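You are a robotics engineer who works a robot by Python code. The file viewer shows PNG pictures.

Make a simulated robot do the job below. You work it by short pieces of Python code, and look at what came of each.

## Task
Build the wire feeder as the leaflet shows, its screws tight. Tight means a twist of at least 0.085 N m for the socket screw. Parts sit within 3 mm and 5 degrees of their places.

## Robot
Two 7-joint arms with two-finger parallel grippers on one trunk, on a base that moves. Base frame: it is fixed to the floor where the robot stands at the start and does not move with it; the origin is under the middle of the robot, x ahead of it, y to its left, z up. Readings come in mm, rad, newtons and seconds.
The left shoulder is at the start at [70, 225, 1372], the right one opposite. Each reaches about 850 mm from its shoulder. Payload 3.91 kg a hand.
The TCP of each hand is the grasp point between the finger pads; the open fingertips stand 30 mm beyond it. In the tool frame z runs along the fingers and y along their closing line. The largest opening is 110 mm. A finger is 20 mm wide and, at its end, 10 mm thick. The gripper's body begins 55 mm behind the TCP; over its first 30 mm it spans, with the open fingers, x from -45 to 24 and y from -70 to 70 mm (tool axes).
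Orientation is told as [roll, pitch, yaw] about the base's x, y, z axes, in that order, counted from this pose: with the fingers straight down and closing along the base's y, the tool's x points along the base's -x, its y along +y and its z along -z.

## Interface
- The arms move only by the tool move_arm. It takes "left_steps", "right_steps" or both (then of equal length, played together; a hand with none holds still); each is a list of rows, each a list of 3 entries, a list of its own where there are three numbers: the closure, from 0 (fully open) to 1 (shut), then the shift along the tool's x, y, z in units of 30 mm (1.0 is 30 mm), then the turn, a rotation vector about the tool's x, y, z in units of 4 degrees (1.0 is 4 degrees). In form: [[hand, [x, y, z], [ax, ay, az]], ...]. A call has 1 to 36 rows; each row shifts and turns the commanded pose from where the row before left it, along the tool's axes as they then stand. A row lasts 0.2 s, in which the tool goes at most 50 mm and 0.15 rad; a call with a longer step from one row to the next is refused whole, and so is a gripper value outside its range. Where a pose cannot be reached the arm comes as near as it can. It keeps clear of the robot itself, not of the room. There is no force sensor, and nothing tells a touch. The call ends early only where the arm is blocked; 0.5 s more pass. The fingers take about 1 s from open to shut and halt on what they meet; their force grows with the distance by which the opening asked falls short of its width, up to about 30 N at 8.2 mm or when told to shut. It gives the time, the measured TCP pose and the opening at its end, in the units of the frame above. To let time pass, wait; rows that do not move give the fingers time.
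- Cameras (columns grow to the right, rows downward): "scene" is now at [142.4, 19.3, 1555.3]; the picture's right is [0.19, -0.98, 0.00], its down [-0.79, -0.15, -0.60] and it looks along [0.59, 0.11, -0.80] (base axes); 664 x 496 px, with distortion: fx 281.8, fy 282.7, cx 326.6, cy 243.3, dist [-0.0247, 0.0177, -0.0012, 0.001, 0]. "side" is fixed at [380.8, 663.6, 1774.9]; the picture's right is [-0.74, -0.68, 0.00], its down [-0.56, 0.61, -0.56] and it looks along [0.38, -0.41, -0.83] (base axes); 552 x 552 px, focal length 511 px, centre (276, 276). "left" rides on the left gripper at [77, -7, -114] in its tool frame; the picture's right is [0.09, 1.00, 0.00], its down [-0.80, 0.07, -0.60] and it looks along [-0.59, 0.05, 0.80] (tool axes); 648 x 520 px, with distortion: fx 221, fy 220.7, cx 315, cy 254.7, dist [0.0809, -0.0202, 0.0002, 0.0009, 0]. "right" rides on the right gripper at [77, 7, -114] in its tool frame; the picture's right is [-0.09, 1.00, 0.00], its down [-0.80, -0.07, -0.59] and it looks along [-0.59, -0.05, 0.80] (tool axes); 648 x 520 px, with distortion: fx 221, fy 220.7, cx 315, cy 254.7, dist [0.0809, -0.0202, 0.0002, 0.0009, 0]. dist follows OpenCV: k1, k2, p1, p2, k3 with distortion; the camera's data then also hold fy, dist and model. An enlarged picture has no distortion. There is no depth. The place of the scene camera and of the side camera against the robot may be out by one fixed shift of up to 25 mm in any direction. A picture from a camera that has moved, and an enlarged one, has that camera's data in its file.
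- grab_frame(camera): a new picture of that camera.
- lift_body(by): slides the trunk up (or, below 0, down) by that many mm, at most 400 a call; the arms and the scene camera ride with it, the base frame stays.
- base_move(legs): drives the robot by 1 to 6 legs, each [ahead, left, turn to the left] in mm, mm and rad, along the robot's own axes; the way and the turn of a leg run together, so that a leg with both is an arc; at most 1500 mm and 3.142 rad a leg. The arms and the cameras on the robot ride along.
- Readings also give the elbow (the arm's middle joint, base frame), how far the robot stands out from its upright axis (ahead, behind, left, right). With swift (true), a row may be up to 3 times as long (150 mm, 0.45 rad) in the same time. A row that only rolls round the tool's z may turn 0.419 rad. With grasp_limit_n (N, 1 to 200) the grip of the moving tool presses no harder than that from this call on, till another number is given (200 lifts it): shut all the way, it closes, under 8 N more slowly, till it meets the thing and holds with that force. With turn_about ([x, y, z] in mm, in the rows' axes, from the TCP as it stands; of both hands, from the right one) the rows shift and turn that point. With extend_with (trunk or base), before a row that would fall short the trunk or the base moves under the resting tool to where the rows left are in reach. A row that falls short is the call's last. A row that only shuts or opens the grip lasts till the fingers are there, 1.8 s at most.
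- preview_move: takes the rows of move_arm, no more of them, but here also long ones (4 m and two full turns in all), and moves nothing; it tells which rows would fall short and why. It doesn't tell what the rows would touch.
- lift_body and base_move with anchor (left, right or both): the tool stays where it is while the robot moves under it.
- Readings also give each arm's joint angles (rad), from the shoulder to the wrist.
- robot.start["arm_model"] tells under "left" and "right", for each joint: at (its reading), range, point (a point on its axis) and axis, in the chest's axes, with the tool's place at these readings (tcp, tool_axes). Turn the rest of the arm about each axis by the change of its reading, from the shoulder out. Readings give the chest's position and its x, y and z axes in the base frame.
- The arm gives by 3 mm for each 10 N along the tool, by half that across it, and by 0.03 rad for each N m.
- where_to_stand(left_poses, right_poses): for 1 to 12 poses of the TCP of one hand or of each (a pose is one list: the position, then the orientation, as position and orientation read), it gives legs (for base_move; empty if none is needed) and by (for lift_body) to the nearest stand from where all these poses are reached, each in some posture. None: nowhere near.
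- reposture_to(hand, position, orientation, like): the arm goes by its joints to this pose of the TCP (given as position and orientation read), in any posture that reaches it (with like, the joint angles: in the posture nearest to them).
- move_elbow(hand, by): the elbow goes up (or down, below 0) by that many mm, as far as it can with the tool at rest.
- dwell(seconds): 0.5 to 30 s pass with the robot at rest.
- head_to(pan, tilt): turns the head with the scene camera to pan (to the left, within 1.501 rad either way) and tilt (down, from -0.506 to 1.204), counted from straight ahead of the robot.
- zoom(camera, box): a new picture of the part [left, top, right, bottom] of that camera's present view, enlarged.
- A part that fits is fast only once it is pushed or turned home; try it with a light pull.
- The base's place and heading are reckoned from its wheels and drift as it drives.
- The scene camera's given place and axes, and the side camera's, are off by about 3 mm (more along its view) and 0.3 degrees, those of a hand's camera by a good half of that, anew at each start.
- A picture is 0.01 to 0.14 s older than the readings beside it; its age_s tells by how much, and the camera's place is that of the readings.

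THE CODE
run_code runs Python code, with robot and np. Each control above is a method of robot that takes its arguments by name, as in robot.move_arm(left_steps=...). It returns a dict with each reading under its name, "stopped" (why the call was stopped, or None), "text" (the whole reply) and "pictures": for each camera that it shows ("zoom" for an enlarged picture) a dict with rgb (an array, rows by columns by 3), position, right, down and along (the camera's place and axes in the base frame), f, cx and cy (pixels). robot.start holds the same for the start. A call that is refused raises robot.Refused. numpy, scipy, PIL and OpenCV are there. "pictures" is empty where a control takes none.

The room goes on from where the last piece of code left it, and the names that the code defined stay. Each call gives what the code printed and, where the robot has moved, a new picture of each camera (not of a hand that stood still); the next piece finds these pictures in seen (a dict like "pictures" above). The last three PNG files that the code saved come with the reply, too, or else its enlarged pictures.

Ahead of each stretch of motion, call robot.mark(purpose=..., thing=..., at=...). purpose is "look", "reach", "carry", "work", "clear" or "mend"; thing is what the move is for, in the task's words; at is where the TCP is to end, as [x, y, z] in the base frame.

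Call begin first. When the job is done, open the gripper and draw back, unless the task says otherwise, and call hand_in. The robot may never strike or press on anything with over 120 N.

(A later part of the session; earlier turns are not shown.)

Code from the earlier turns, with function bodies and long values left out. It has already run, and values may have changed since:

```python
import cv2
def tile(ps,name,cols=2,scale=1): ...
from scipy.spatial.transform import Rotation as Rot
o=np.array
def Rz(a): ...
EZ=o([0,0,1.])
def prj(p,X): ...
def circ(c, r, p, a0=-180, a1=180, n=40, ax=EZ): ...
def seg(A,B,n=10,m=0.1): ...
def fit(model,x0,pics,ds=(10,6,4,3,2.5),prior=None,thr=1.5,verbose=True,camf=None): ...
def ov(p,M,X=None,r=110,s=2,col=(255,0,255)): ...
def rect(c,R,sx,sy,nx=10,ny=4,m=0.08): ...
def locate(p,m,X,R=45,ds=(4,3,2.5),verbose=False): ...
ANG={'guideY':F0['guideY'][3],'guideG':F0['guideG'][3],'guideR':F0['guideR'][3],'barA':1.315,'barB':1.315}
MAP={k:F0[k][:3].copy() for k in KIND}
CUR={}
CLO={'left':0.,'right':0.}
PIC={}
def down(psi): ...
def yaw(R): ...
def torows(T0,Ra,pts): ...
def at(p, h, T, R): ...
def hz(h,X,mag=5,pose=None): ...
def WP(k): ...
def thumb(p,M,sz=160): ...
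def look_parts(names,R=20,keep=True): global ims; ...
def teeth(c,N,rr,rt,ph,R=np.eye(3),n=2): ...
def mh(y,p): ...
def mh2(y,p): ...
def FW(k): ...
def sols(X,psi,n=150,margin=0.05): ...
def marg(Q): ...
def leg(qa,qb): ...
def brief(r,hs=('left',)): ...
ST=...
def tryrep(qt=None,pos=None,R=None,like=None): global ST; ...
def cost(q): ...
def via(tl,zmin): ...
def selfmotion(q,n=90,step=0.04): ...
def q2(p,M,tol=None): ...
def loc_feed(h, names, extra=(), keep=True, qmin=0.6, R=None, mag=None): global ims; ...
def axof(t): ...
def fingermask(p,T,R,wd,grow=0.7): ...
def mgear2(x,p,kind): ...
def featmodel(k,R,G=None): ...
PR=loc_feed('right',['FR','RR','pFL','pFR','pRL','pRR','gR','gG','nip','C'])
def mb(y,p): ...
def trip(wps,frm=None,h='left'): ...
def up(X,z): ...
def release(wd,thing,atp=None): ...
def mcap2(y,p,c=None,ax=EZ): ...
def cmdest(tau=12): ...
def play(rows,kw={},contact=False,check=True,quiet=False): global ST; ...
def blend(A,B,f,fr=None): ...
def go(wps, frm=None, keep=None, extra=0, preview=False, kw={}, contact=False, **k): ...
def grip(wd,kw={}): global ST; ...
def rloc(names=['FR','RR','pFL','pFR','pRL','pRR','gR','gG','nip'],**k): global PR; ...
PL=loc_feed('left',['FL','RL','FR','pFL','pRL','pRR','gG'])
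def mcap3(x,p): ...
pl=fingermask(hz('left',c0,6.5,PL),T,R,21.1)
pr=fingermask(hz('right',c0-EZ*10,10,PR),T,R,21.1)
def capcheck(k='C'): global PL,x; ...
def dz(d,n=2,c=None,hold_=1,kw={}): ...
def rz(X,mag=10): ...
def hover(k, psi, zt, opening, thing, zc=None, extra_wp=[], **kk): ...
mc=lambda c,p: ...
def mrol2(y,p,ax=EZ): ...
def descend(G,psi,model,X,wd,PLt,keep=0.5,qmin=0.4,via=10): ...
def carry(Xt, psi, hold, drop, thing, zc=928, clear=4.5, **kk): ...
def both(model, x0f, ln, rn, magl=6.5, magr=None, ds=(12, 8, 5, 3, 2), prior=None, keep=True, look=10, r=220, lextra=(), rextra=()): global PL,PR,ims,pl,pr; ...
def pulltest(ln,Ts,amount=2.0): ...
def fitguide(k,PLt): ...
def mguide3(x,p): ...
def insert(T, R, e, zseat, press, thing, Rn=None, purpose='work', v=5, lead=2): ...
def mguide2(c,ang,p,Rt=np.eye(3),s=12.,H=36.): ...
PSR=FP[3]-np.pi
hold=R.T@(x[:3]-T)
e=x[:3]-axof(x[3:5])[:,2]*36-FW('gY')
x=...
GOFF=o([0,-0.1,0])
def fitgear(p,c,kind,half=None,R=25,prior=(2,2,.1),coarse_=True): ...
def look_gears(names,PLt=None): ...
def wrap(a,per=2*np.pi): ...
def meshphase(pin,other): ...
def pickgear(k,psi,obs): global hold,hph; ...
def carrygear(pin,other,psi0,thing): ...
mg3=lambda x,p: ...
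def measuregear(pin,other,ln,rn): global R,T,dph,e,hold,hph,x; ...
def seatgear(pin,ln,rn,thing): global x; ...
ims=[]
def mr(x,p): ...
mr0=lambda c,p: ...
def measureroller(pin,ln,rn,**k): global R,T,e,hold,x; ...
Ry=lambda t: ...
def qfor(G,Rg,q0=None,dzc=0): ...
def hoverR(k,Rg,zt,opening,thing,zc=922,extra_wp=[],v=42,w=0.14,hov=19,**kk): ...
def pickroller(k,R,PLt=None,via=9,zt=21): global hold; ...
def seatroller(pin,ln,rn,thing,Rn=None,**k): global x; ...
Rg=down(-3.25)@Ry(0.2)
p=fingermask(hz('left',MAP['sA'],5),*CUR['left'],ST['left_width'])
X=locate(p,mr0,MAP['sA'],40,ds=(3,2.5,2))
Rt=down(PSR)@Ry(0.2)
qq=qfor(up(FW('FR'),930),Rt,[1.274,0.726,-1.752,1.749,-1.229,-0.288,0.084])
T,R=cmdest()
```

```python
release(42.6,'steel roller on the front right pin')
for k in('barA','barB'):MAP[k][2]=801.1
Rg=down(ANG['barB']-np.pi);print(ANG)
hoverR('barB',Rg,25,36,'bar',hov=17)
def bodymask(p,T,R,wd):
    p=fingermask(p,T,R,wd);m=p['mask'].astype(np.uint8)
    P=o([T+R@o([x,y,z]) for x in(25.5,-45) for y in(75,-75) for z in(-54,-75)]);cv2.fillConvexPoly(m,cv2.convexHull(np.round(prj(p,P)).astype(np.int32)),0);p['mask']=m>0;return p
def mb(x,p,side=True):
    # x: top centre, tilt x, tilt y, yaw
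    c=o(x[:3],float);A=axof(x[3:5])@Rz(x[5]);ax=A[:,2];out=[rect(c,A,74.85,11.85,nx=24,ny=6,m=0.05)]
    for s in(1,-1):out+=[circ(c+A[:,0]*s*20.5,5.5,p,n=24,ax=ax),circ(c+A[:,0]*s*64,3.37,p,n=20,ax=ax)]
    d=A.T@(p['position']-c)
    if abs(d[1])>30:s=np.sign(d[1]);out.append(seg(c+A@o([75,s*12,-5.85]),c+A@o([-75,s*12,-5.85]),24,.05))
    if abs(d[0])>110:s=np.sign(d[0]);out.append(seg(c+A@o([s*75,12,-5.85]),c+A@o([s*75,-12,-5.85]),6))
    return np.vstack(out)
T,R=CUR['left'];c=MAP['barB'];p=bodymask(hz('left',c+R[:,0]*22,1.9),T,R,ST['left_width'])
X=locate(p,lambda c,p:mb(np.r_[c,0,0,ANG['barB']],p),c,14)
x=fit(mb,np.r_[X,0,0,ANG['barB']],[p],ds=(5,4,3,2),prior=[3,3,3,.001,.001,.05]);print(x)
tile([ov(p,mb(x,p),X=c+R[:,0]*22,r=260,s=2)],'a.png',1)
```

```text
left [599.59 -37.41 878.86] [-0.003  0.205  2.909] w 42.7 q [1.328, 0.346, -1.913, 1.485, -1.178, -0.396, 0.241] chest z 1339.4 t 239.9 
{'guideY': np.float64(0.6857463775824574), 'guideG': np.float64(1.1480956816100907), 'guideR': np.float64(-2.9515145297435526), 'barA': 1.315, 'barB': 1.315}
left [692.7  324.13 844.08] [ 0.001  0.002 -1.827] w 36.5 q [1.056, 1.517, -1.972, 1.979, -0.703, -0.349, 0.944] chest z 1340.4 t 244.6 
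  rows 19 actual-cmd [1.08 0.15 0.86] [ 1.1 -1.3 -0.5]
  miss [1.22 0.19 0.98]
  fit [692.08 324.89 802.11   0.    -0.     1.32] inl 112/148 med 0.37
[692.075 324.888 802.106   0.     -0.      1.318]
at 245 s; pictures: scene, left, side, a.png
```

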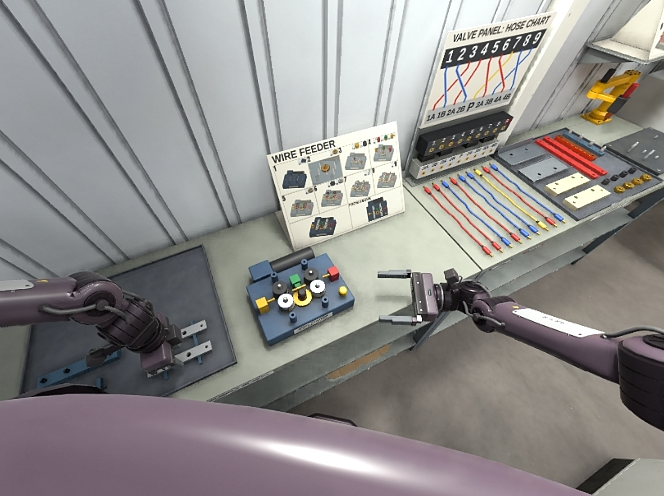

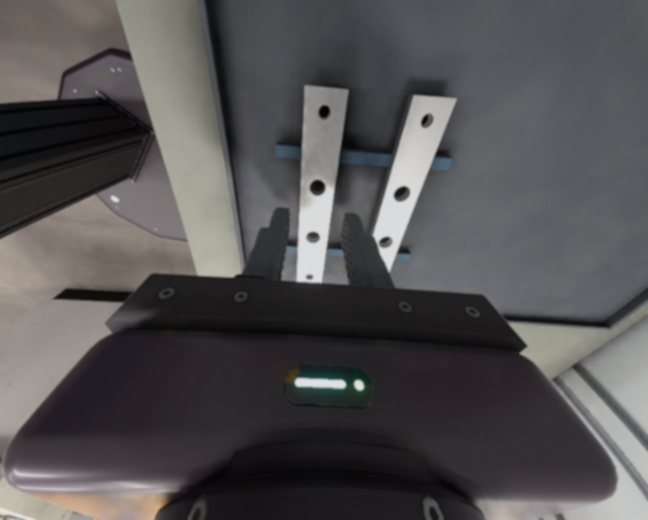

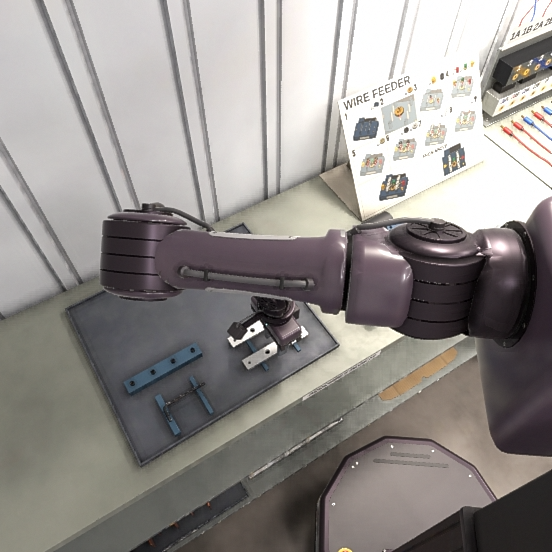

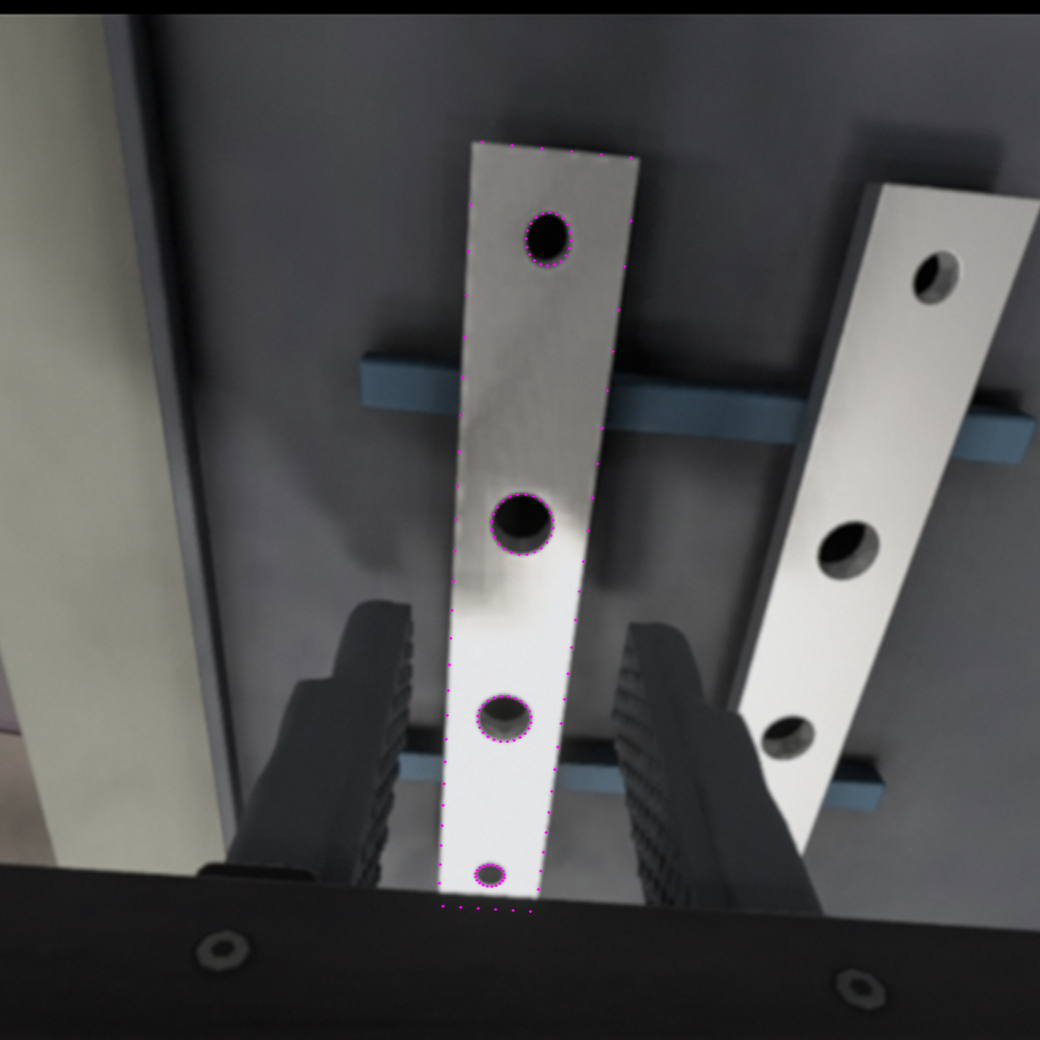

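```python
def fitbar(x0,pose=None,prior=[2,2,2,.001,.001,.03],ds=(5,4,3,2)):
    T,R=pose or CUR['left'];p=bodymask(hz('left',x0[:3]+R[:,0]*25,1.8,(T,R)),T,R,ST['left_width'])
    x=fit(mb,x0,[p],ds=ds,prior=prior);tile([ov(p,mb(x,p),X=x0[:3]+R[:,0]*25,r=260,s=1.5)],'a.png',1)
    print('  in hand',(R.T@(x[:3]-T)).round(2),'yaw to hand %.4f'%wrap(x[5]-yaw(R)-np.pi,2*np.pi));return x
def downbar(x):
    Rg=down(x[5]-np.pi);G=x[:3]-Rg@(o(GOFF)+[0,0,25])
    go([(G+EZ*8,Rg,None),(G,None,None)],frm=CUR['left'],keep=0.6,v=9,acc=5,vend=3,rad=5)
    x=fitbar(x);T,R=CUR['left'];return x,R.T@(x[:3]-T)
x,hold=downbar(x)
if 24.3<hold[2]<25.9 and np.abs(hold[:2]).max()<2.5:
    grip(15);x=fitbar(x)
```

```text
left [692.64 325.02 826.66] [-0.002  0.002 -1.819] w 36.5 q [1.023, 1.473, -1.988, 1.929, -0.651, -0.342, 0.944] chest z 1340.4 t 245.8 
  rows 4 actual-cmd [1.02 0.25 0.05] [2.6 0.4 4. ]
  miss [ 0.47  0.16 -0.45]
  fit [691.73 324.1  801.59   0.    -0.     1.32] inl 108/148 med 0.35
  in hand [-1.17 -0.61 25.06] yaw to hand -0.0042
left [692.35 324.69 826.7 ] [-0.004  0.002 -1.819] w 23.4 q [1.023, 1.473, -1.986, 1.929, -0.654, -0.342, 0.946] chest z 1340.4 t 246.5 
  fit [691.92 323.99 801.51   0.    -0.     1.32] inl 93/148 med 0.41
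  in hand [-0.84 -0.15 25.19] yaw to hand -0.0036
at 247 s; pictures: scene, left, side, a.png
```

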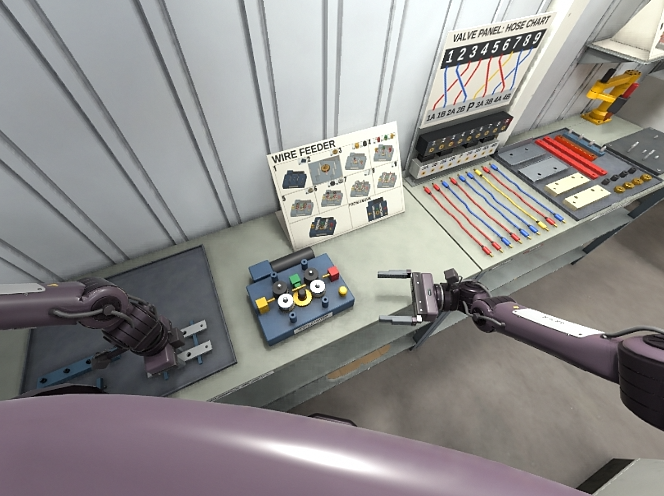

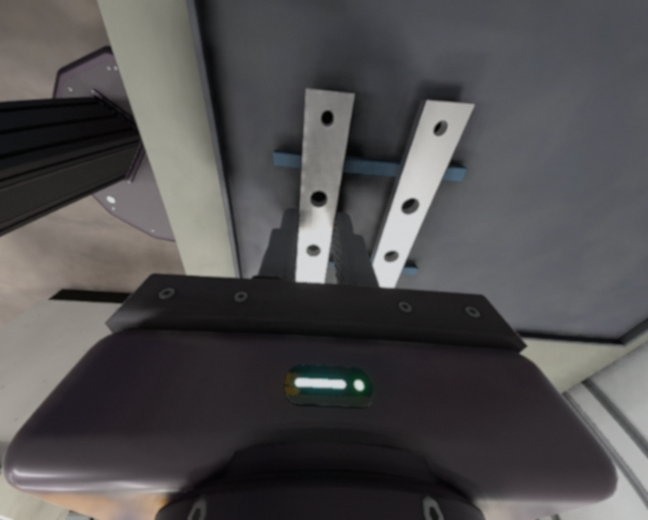

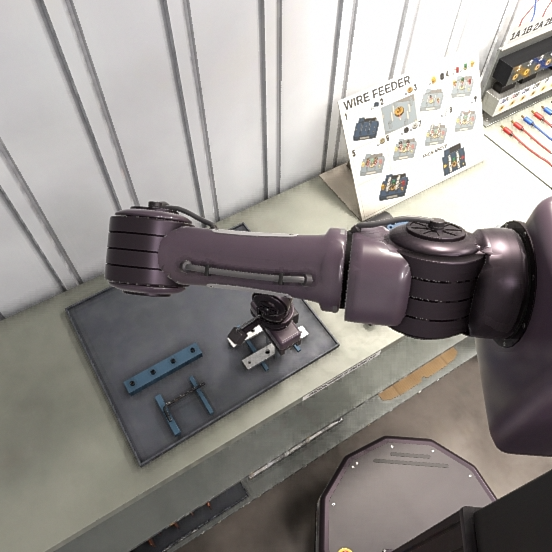

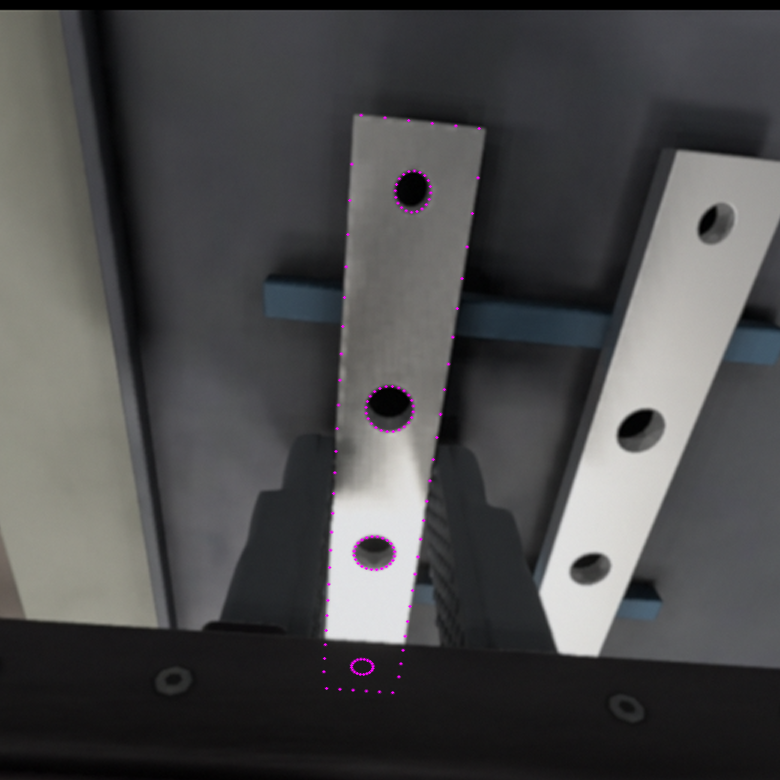

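```python
T,R=CUR['left'];hold=R.T@(x[:3]-T);hph=wrap(x[5]-yaw(R)-np.pi,2*np.pi)
BC={s:(FW('F'+s)+FW('R'+s))/2 for s in 'LR'}
BY=np.arctan2(*(FW('RL')-FW('FL'))[1::-1]);print(BY,BC,FW('pFL'),np.linalg.norm(FW('pRL')-FW('pFL')),np.linalg.norm(FW('RL')-FW('FL')))
carry(BC['L'],BY-np.pi-hph,hold,6,'bar to the left pins',zc=930,v=36,w=0.13)
def measurebar(s,ln,rn,keep=True,prior=[2,2,1,.006,.01,.03],lextra=(),rextra=()):
    global PL,PR,ims,pl,pr,x,e,T,R,hold,hph,dph
    ims=[];PR=loc_feed('right',rn,keep=keep,extra=rextra);PL=loc_feed('left',ln,keep=keep,extra=lextra);T,R=PL;wd=ST['left_width']
    c0=T+R@hold;x0=np.r_[c0,0,0,wrap(yaw(R)+np.pi+hph,2*np.pi)];b=R[:,0]
    pl=[bodymask(hz('left',c0+b*d,m,PL),T,R,wd) for d,m in((60,4),(0,3.5))]
    pr=[fingermask(hz('right',c0+b*d,5.5,PR),T,R,wd) for d in(42,-42)]
    x=fit(mb,x0,pl+pr,ds=(8,5,3,2),prior=prior)
    tile([ov(p,mb(x,p),X=c0+b*d,r=300,s=1) for p,d in zip(pl+pr,(60,0,42,-42))],'b.png')
    hold=R.T@(x[:3]-T);hph=wrap(x[5]-yaw(R)-np.pi,2*np.pi);e=x[:3]-axof(x[3:5])[:,2]*6-BC[s];dph=BY-x[5]
    print('  TCP',T.round(2),'in hand',hold.round(2),'tilt',x[3:5].round(4),'bottom to pins',e.round(2),'turn needed %.4f'%dph)
measurebar('L',['pFR','pRR','FR','RR'],['FR','RR','pFR','pRR','pFL'])
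```

```text
-0.23285967877871672 {'L': array([643.956,  44.683, 868.847]), 'R': array([623.191, -42.869, 868.847])} [581.668  59.456 857.82 ] 128.03118689123843 41.0209054691231
left [644.5   45.12 905.31] [0.002 0.002 2.915] w 23.4 q [1.346, 0.719, -1.843, 1.705, -1.168, -0.229, 0.059] chest z 1340.8 t 251.1 
  rows 20 actual-cmd [-0.22  0.69  0.63] [-1.8 -1.7  2.5]
  miss [-0.24  0.78  0.77]
  pose right [-0.2  -0.17  0.87  0.43 -0.57  0.05] res [0.6 0.6 0.5 0.4 0.7]
  used ['FFR', 'FRR', 'FpFR', 'FpRR', 'FpFL']
  pose left [-0.83 -0.95  0.3  -0.18 -0.01  0.03] res [1.5 0.9 2.2 0.6]
  used ['FpFR', 'FpRR', 'FFR', 'FRR']
  fit [642.73  44.33 879.13   0.01  -0.    -0.23] inl 202/652 med 0.43
  TCP [643.67  44.17 905.61] in hand [-1.01  0.01 26.48] tilt [ 0.006 -0.   ] bottom to pins [-1.22 -0.32  4.28] turn needed -0.0057
at 251 s; pictures: scene, left, side, b.png
```

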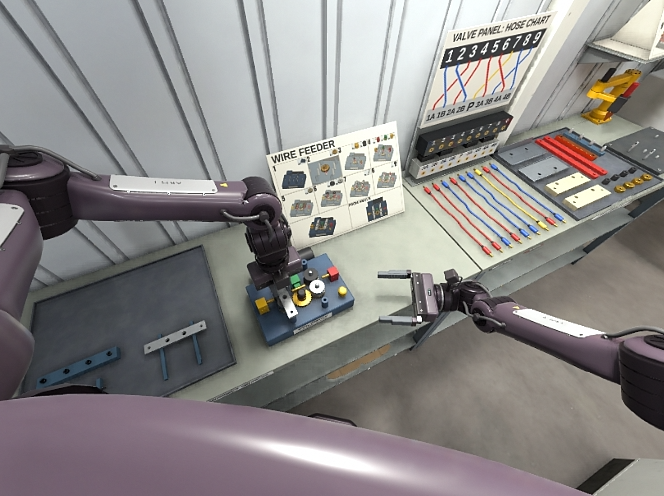

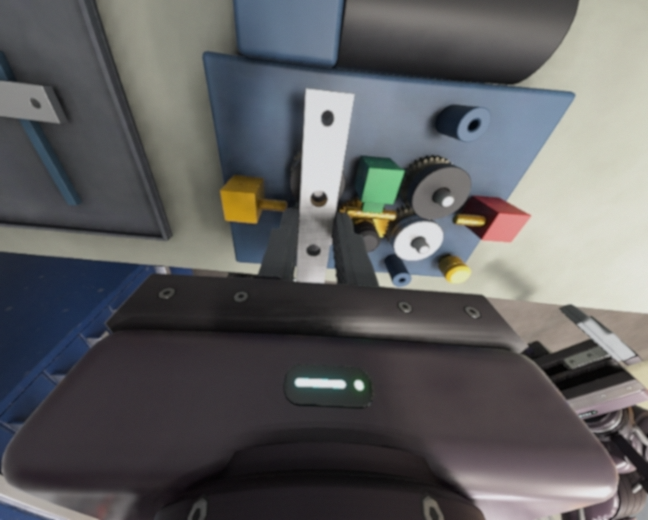

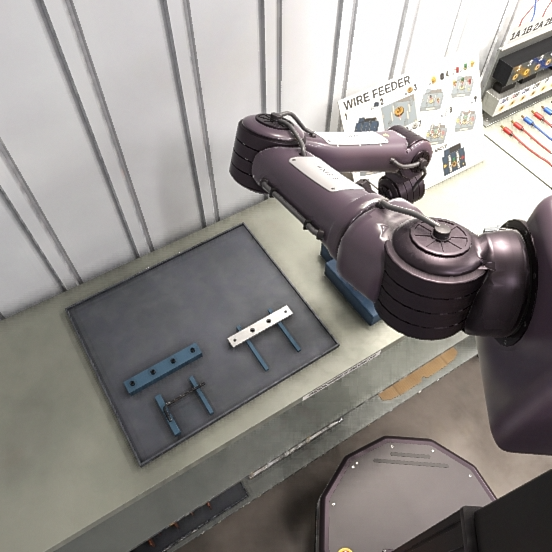

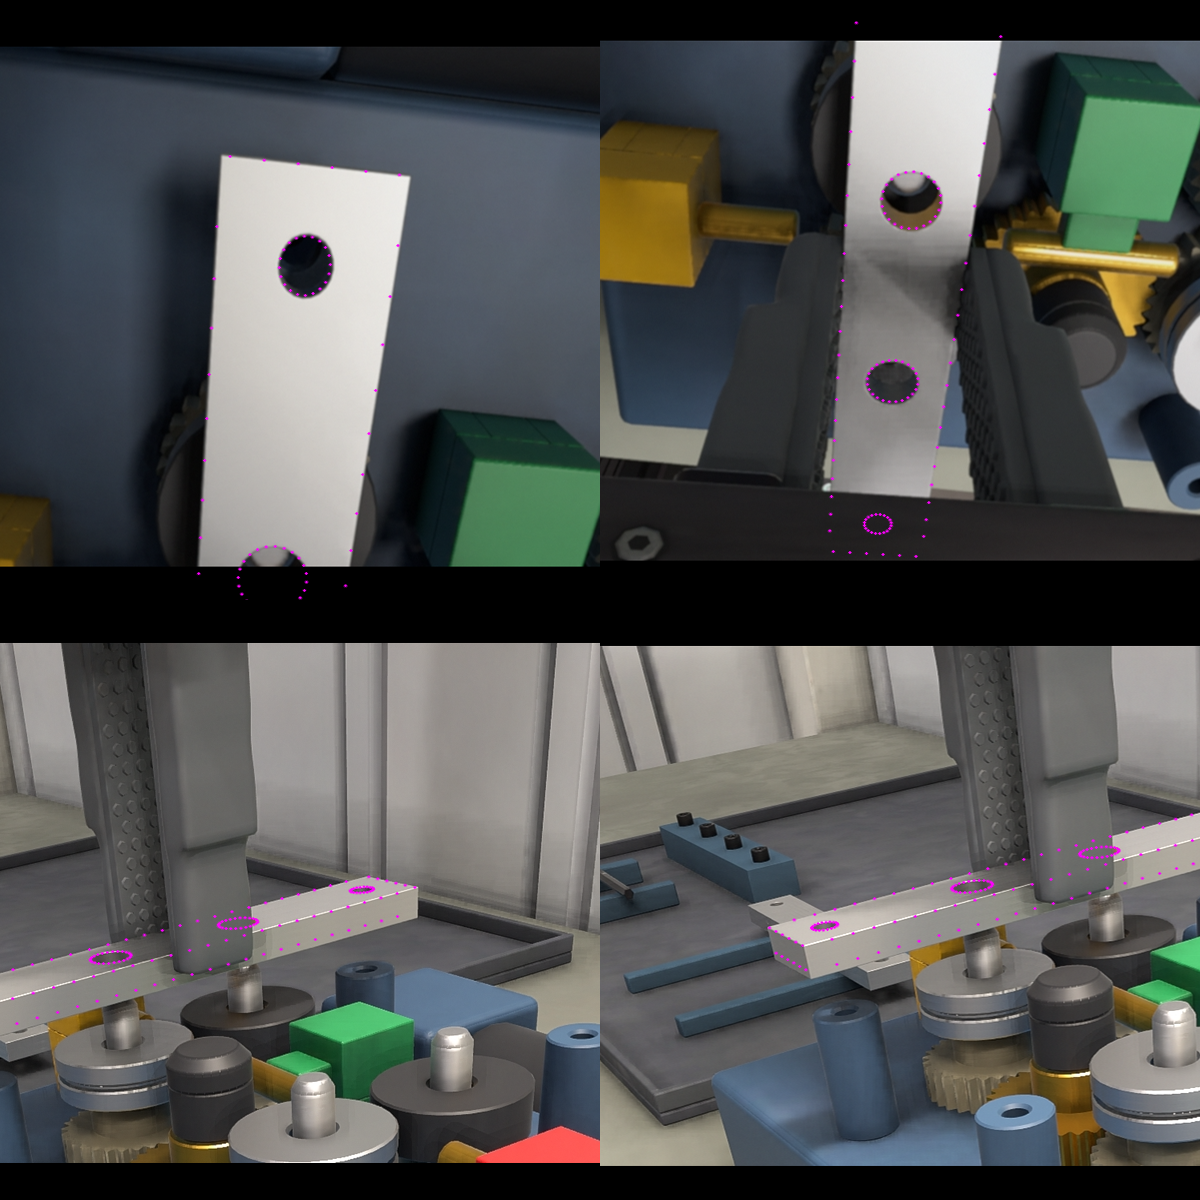

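```python
BS=o([74.85,11.85,5.85,20.5,64,5.5,3.37])
def mb(x,p,S=None):
    L,W,Th,h1,h2,r1,r2=BS if S is None else S
    c=o(x[:3],float);A=axof(x[3:5])@Rz(x[5]);ax=A[:,2];out=[rect(c,A,L,W,nx=40,ny=8,m=0.03)]
    for s in(1,-1):out+=[circ(c+A[:,0]*s*h1,r1,p,n=24,ax=ax),circ(c+A[:,0]*s*h2,r2,p,n=20,ax=ax)]
    d=A.T@(p['position']-c)
    if abs(d[1])>40:
        s=np.sign(d[1]);out.append(seg(c+A@o([L,s*W,-Th]),c+A@o([-L,s*W,-Th]),40,.03))
        for t in(1,-1):out.append(seg(c+A@o([t*L,s*W,0]),c+A@o([t*L,s*W,-Th]),3,.2))
    if abs(d[0])>130:
        s=np.sign(d[0]);out.append(seg(c+A@o([s*L,W,-Th]),c+A@o([s*L,-W,-Th]),8))
        if abs(d[1])>40:t=-np.sign(d[1]);out.append(seg(c+A@o([s*L,t*W,0]),c+A@o([s*L,t*W,-Th]),3,.2))
    return np.vstack(out)
c0=x[:3];b=R[:,0];wd=ST['left_width']
pl=[bodymask(hz('left',c0+b*d,m,PL),T,R,wd) for d,m in((62,5),(0,4))]
pr=[fingermask(hz('right',c0+b*d-EZ*3,m,PR),T,R,wd) for d,m in((50,12),(-48,10))]
y=fit(lambda y,p:mb(y[:6],p,y[6:]),np.r_[x,BS],pl+pr,ds=(8,5,3,2),prior=[2,2,2,.01,.01,.02,.3,.2,.5,.05,.05,.3,.3]);print(y)
tile([ov(p,mb(y[:6],p,y[6:]),X=c0+b*d,r=320,s=1.1) for p,d in zip(pl+pr,(62,0,50,-48))],'b.png')
```

```text
fit [642.7   44.33 879.08   0.    -0.    -0.23  74.88  11.98   6.05  20.38  63.96   5.71   3.59] inl 199/850 med 0.35
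[642.699  44.33  879.078   0.002  -0.     -0.229  74.879  11.977   6.053  20.383  63.965   5.706   3.591]
at 251 s; pictures: b.png
```

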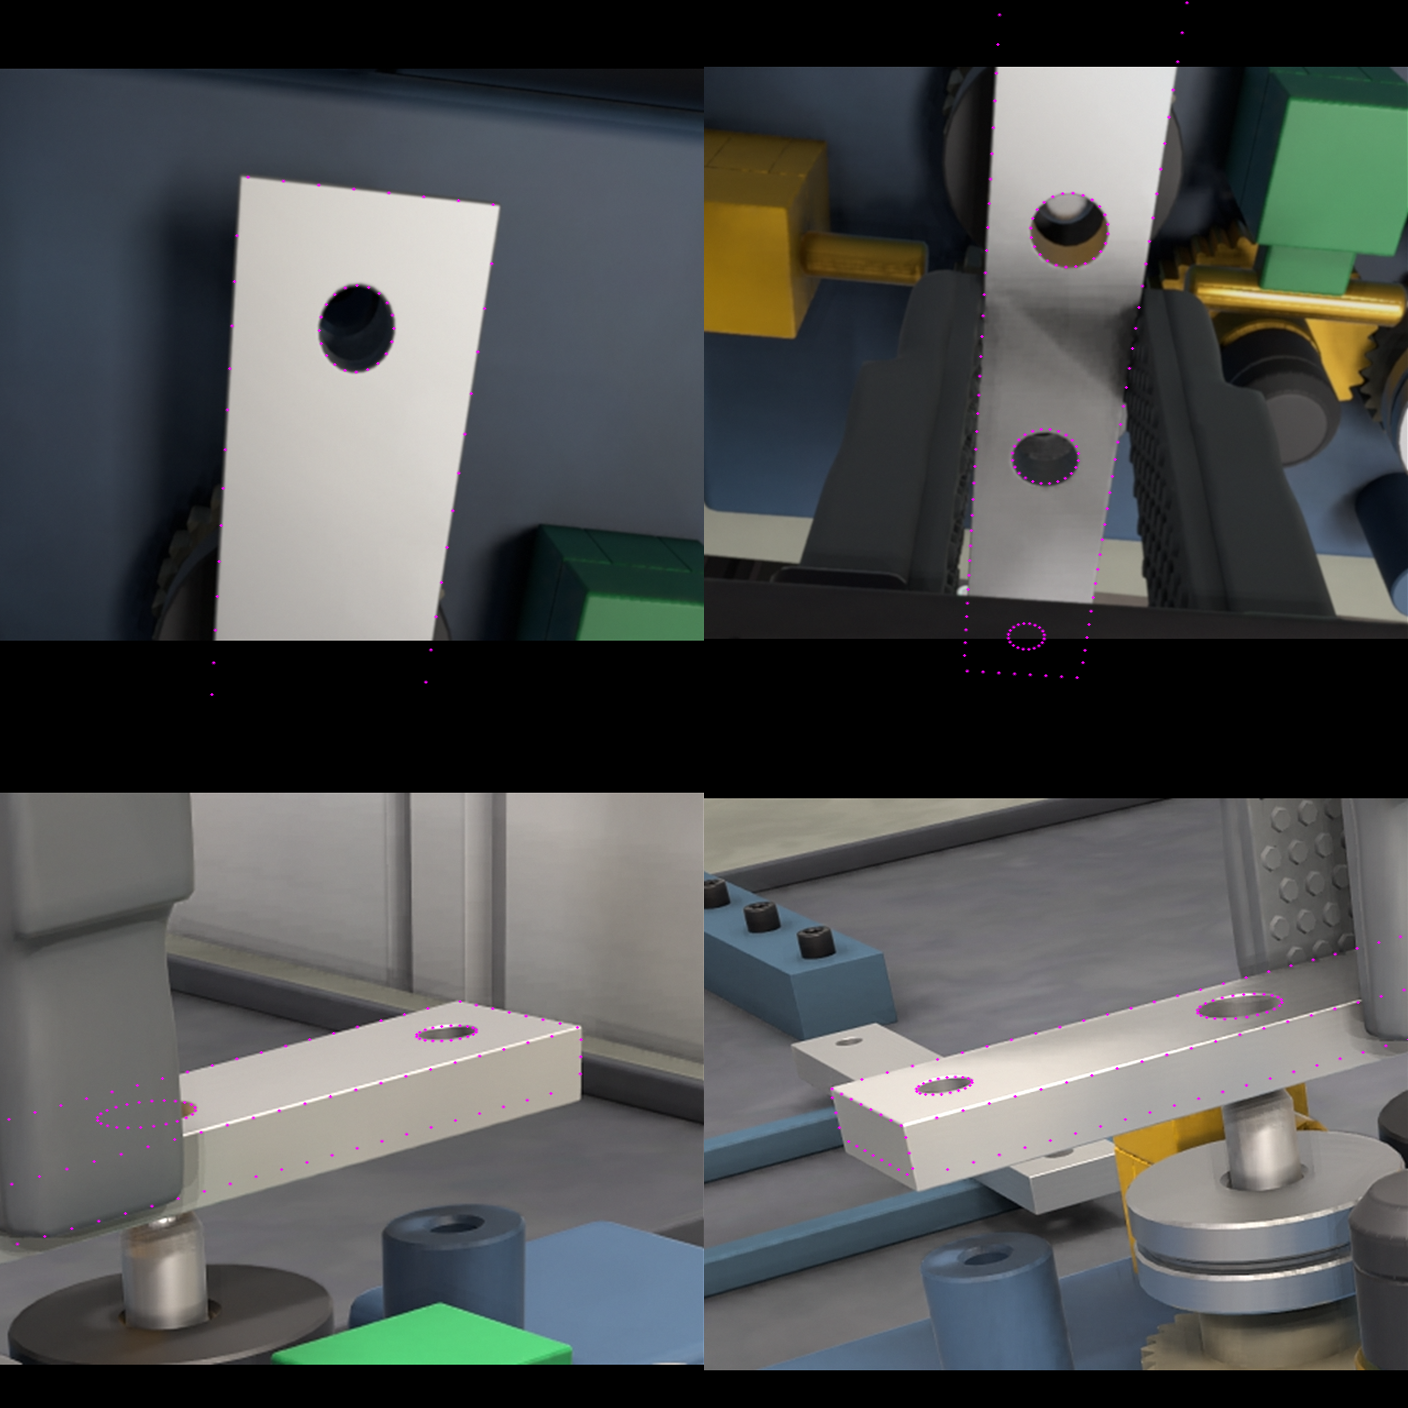

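```python
y[8]=7.8
y=fit(lambda y,p:mb(y[:6],p,y[6:]),y,pl+pr,ds=(6,4,3,2),prior=[2,2,2,.01,.01,.02,.3,.2,.5,.1,.1,.3,.3]);print(y)
tile([ov(p,mb(y[:6],p,y[6:]),X=c0+b*d,r=320,s=1.1) for p,d in zip(pr,(50,-48))],'b.png')
BS=y[6:].copy();x=y[:6];BT=8.0
hold=R.T@(x[:3]-T);hph=wrap(x[5]-yaw(R)-np.pi,2*np.pi);e=x[:3]-axof(x[3:5])[:,2]*BT-BC['L'];dph=BY-x[5];print(hold,e,dph,x[3:5])
```

```text
fit [642.71  44.34 879.07   0.    -0.    -0.23  74.88  11.98   7.64  20.3   63.95   5.69   3.59] inl 248/850 med 0.28
[642.71   44.345 879.072   0.001  -0.     -0.23   74.875  11.982   7.64   20.3    63.954   5.693   3.591]
[-1.035 -0.002 26.539] [-1.244 -0.327  2.224] -0.0030583533800456475 [ 0.001 -0.   ]
at 251 s; pictures: b.png
```

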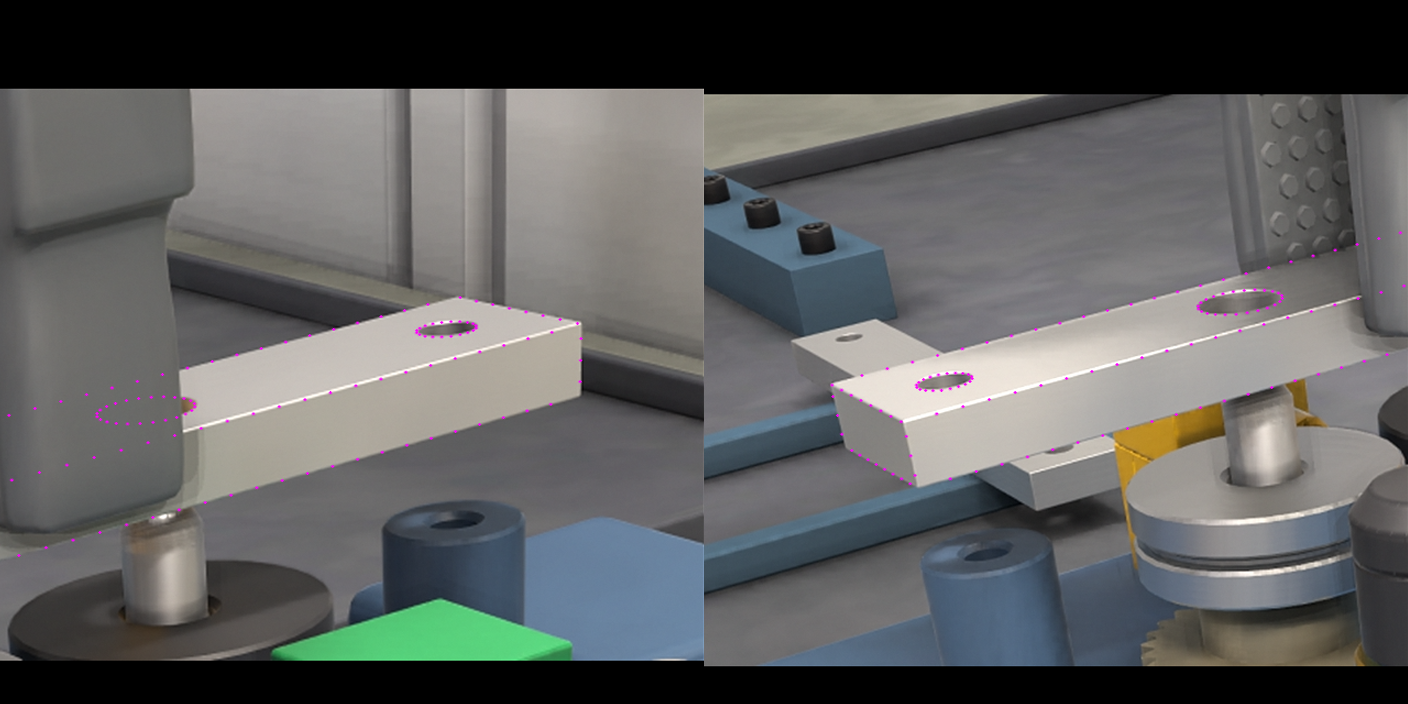

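```python
BS[3]=20.5;BS[4]=64;POST=FW('pFL')[2]
def measurebar(s,ln,rn,keep=True,prior=[2,2,1,.006,.01,.03],lextra=(),rextra=()):
    global PL,PR,ims,pl,pr,x,e,T,R,hold,hph,dph
    ims=[];PR=loc_feed('right',rn,keep=keep,extra=rextra);PL=loc_feed('left',ln,keep=keep,extra=lextra);T,R=PL;wd=ST['left_width']
    c0=T+R@hold;x0=np.r_[c0,0,0,wrap(yaw(R)+np.pi+hph,2*np.pi)];b=R[:,0]
    pl=[bodymask(hz('left',c0+b*d,m,PL),T,R,wd) for d,m in((62,5),(0,4))]
    pr=[fingermask(hz('right',c0+b*d-EZ*3,np.linalg.norm(c0+b*d-PIC['right']['position'])/36,PR),T,R,wd) for d in(50,-48)]
    x=fit(mb,x0,pl+pr,ds=(12,8,5,3,2),prior=prior)
    tile([ov(p,mb(x,p),X=c0+b*d,r=320,s=1) for p,d in zip(pl+pr,(62,0,50,-48))],'b.png')
    hold=R.T@(x[:3]-T);hph=wrap(x[5]-yaw(R)-np.pi,2*np.pi);e=x[:3]-axof(x[3:5])[:,2]*BT-BC[s];dph=BY-x[5]
    print('  TCP',T.round(2),'in hand',hold.round(2),'tilt',x[3:5].round(4),'bottom to pins',e.round(2),'turn needed %.4f'%dph)
    A=axof(x[3:5])@Rz(x[5])
    for k,d in(('pF'+s,-64),('pR'+s,64)):print('  ',k,'hole to post',(x[:3]+A@o([d,0,-BT])-FW(k)).round(2))
insert(T,R,e,POST+BT+hold[2],0.6,'bar down the left pins',Rn=Rz(dph)@R,purpose='carry',lead=1,v=5)
measurebar('L',['pFR','pRR','FR','RR'],['FR','RR','pFR','pRR'],keep=False)
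```

```text
left [645.05  44.04 892.43] [0.002 0.002 2.916] w 23.4 q [1.354, 0.707, -1.887, 1.686, -1.127, -0.22, 0.054] chest z 1337.0 t 252.2 
  rows 5 actual-cmd [-0.48 -0.56  1.29] [-1.3 -0.8  5.6]
  miss [ 0.14 -0.45  0.67]
  pose right [ 0.08 -0.41  0.67  0.24 -0.33 -0.55] res [0.4 0.6 1.  0.6]
  used ['FFR', 'FRR', 'FpFR', 'FpRR']
  pose left [ 0.04  0.71 -0.12  0.2   0.27  0.26] res [0.9 1.  0.8]
  used ['FpRR', 'FFR', 'FRR']
  fit [644.07  44.96 865.72   0.    -0.    -0.23] inl 244/850 med 0.36
  TCP [645.09  44.75 892.31] in hand [-1.09 -0.02 26.6 ] tilt [ 0.001 -0.001] bottom to pins [  0.12   0.28 -11.13] turn needed -0.0040
   pFL hole to post [ 0.07  0.03 -0.14]
   pRL hole to post [ 0.16  0.54 -0.06]
at 252 s; pictures: scene, left, side, b.png
```

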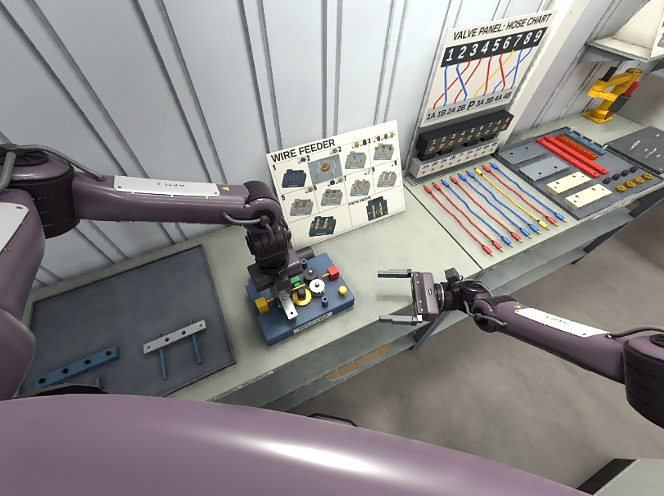

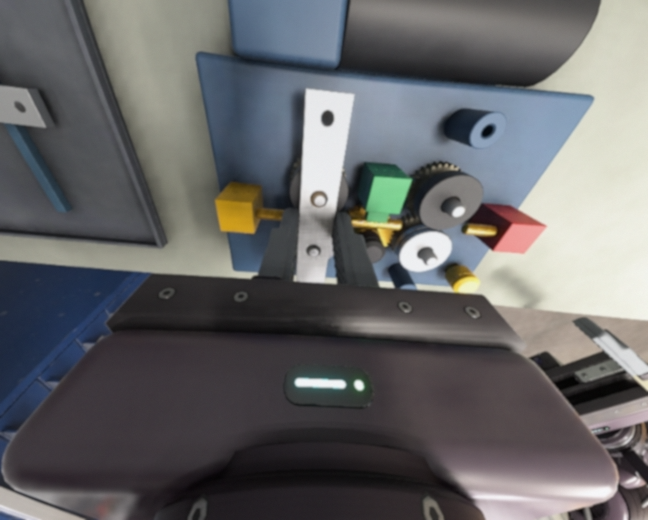

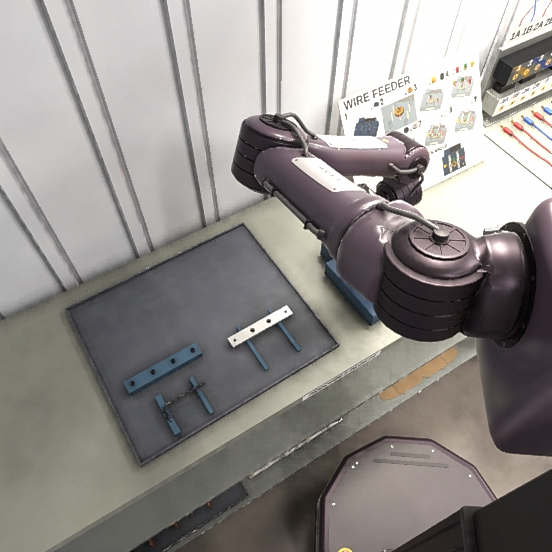

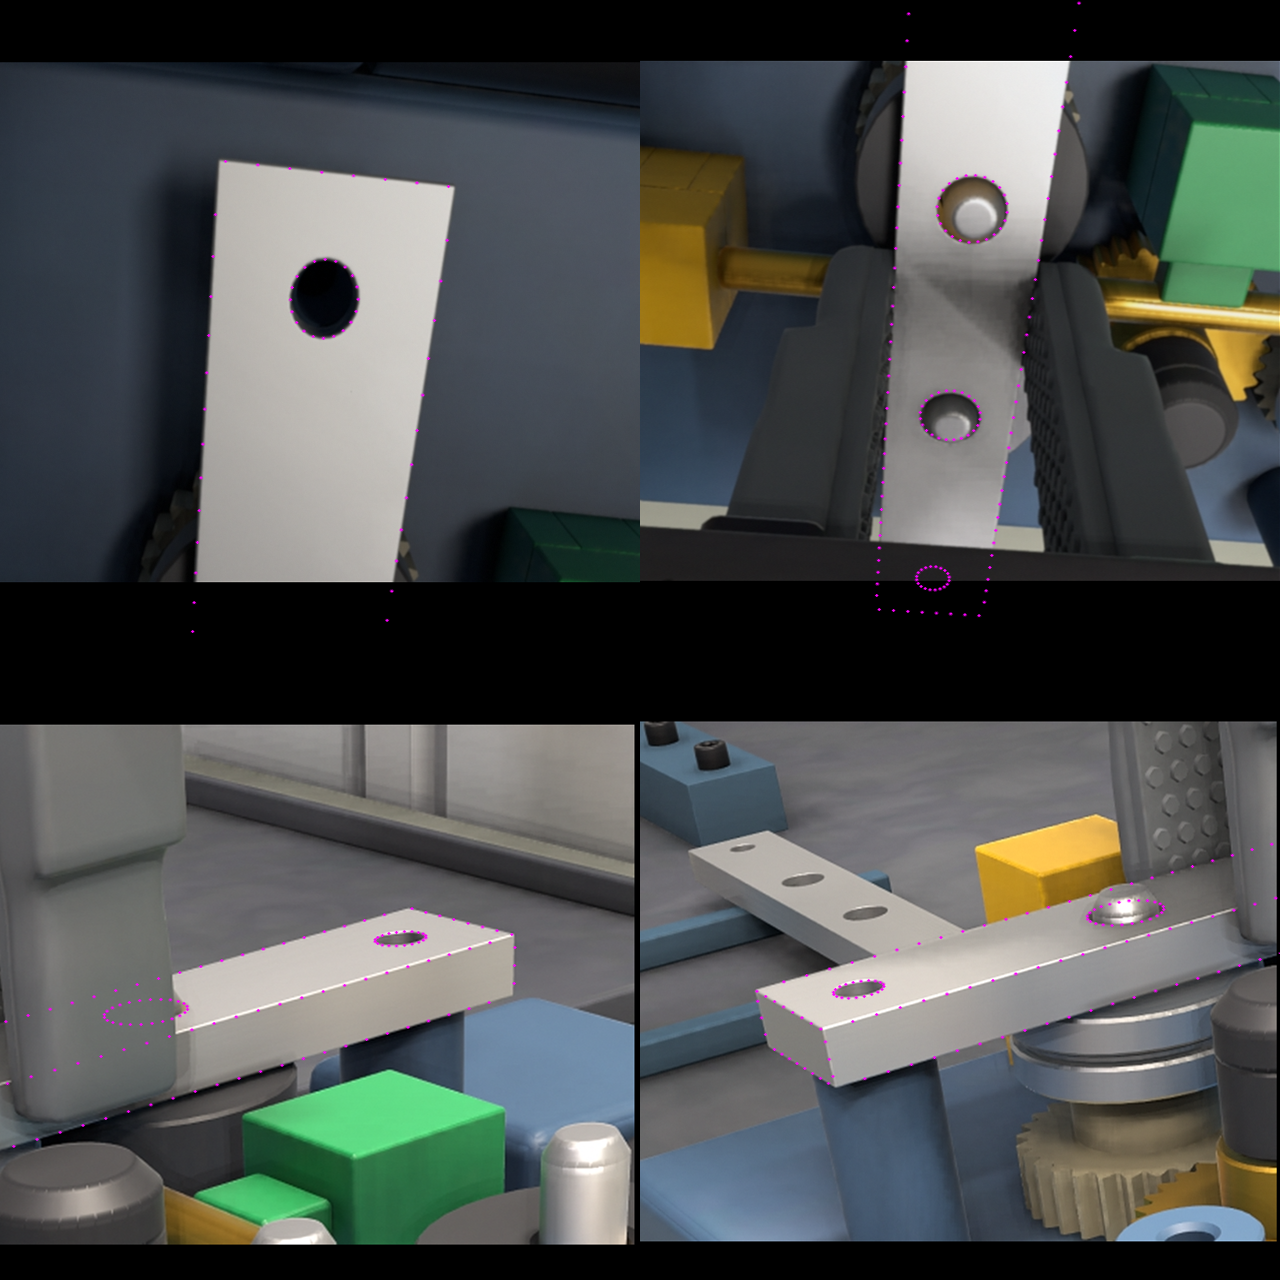

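```python
def bright(im,g=0.45,k=1.):
    return (255*np.clip(k*im/255.,0,1)**g).astype(np.uint8)
def holeview(k,pose,mag=14,g=0.4,k2=1.5):
    p=hz('left',FW(k)+EZ*4,mag,pose);q=dict(p);q['rgb']=bright(p['rgb'],g,k2)
    M=np.vstack([circ(FW(k),3.83,p,n=24),circ(FW(k)-EZ*0.9,2.95,p,n=24)])
    return ov(q,M,r=150,s=2),ov(q,M[:1]+[50,0,0,0,0,0],X=FW(k),r=150,s=2)
tile(list(holeview('pRL',PL)),'a.png')
```

```text
at 252 s; pictures: a.png
```

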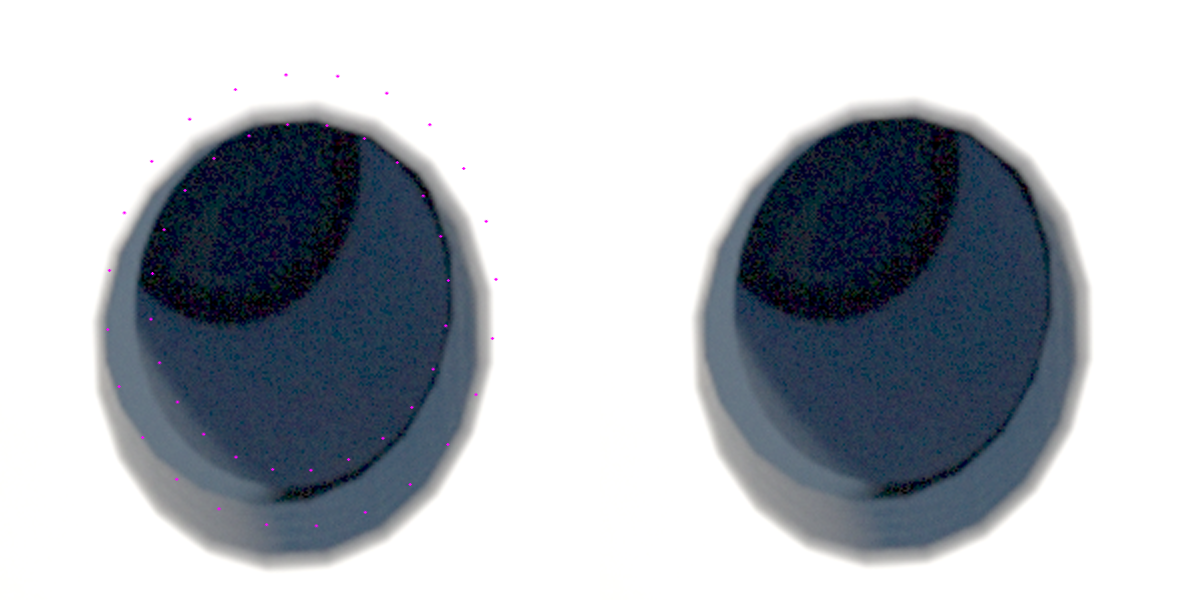

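```python
def nudge(dT,dR=np.eye(3),n=2,extra=0):
    # shift and turn the commanded pose by so much (base axes)
    T0,Ra=cmdest();pts=[(T0+dT*(i+1)/n,Rot.from_rotvec(Rot.from_matrix(dR).as_rotvec()*(i+1)/n).as_matrix()@Ra,CLO['left']) for i in range(n)]
    return play(torows(T0,Ra,pts+[pts[-1]]*extra),contact=True)
dR=Rz(-0.0055);piv=FW('pFL');dT=dR@(T-piv)+piv-T
robot.mark(purpose='carry',thing='bar: small holes onto the posts',at=(T+dT).tolist())
nudge(dT,dR,n=1,extra=1)
measurebar('L',['pFR','pRR','FR','RR'],['FR','RR','pFR','pRR'],keep=False)
tile(list(holeview('pRL',PL)),'a.png')
```

```text
left [645.08  43.18 892.63] [0.002 0.001 2.908] w 23.4 q [1.356, 0.705, -1.888, 1.684, -1.127, -0.218, 0.047] chest z 1337.0 t 252.7 
  rows 2 actual-cmd [-0.37 -1.08  1.49] [-1.6 -0.2  3.1]
  pose right [-0.01 -0.27  0.74  0.23 -0.5  -0.39] res [0.4 0.6 0.9 0.5]
  used ['FFR', 'FRR', 'FpFR', 'FpRR']
  pose left [-0.29  1.19 -0.3   0.29  0.27  0.11] res [1.  0.9 0.7]
  used ['FpRR', 'FFR', 'FRR']
  fit [643.79  44.52 865.71   0.    -0.    -0.24] inl 235/850 med 0.39
  TCP [644.79  44.37 892.33] in hand [-1.04  0.04 26.61] tilt [ 0.002 -0.   ] bottom to pins [ -0.17  -0.15 -11.13] turn needed 0.0034
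   pFL hole to post [-0.1   0.06 -0.09]
   pRL hole to post [-0.23 -0.36 -0.12]
at 253 s; pictures: scene, side, b.png, a.png
```

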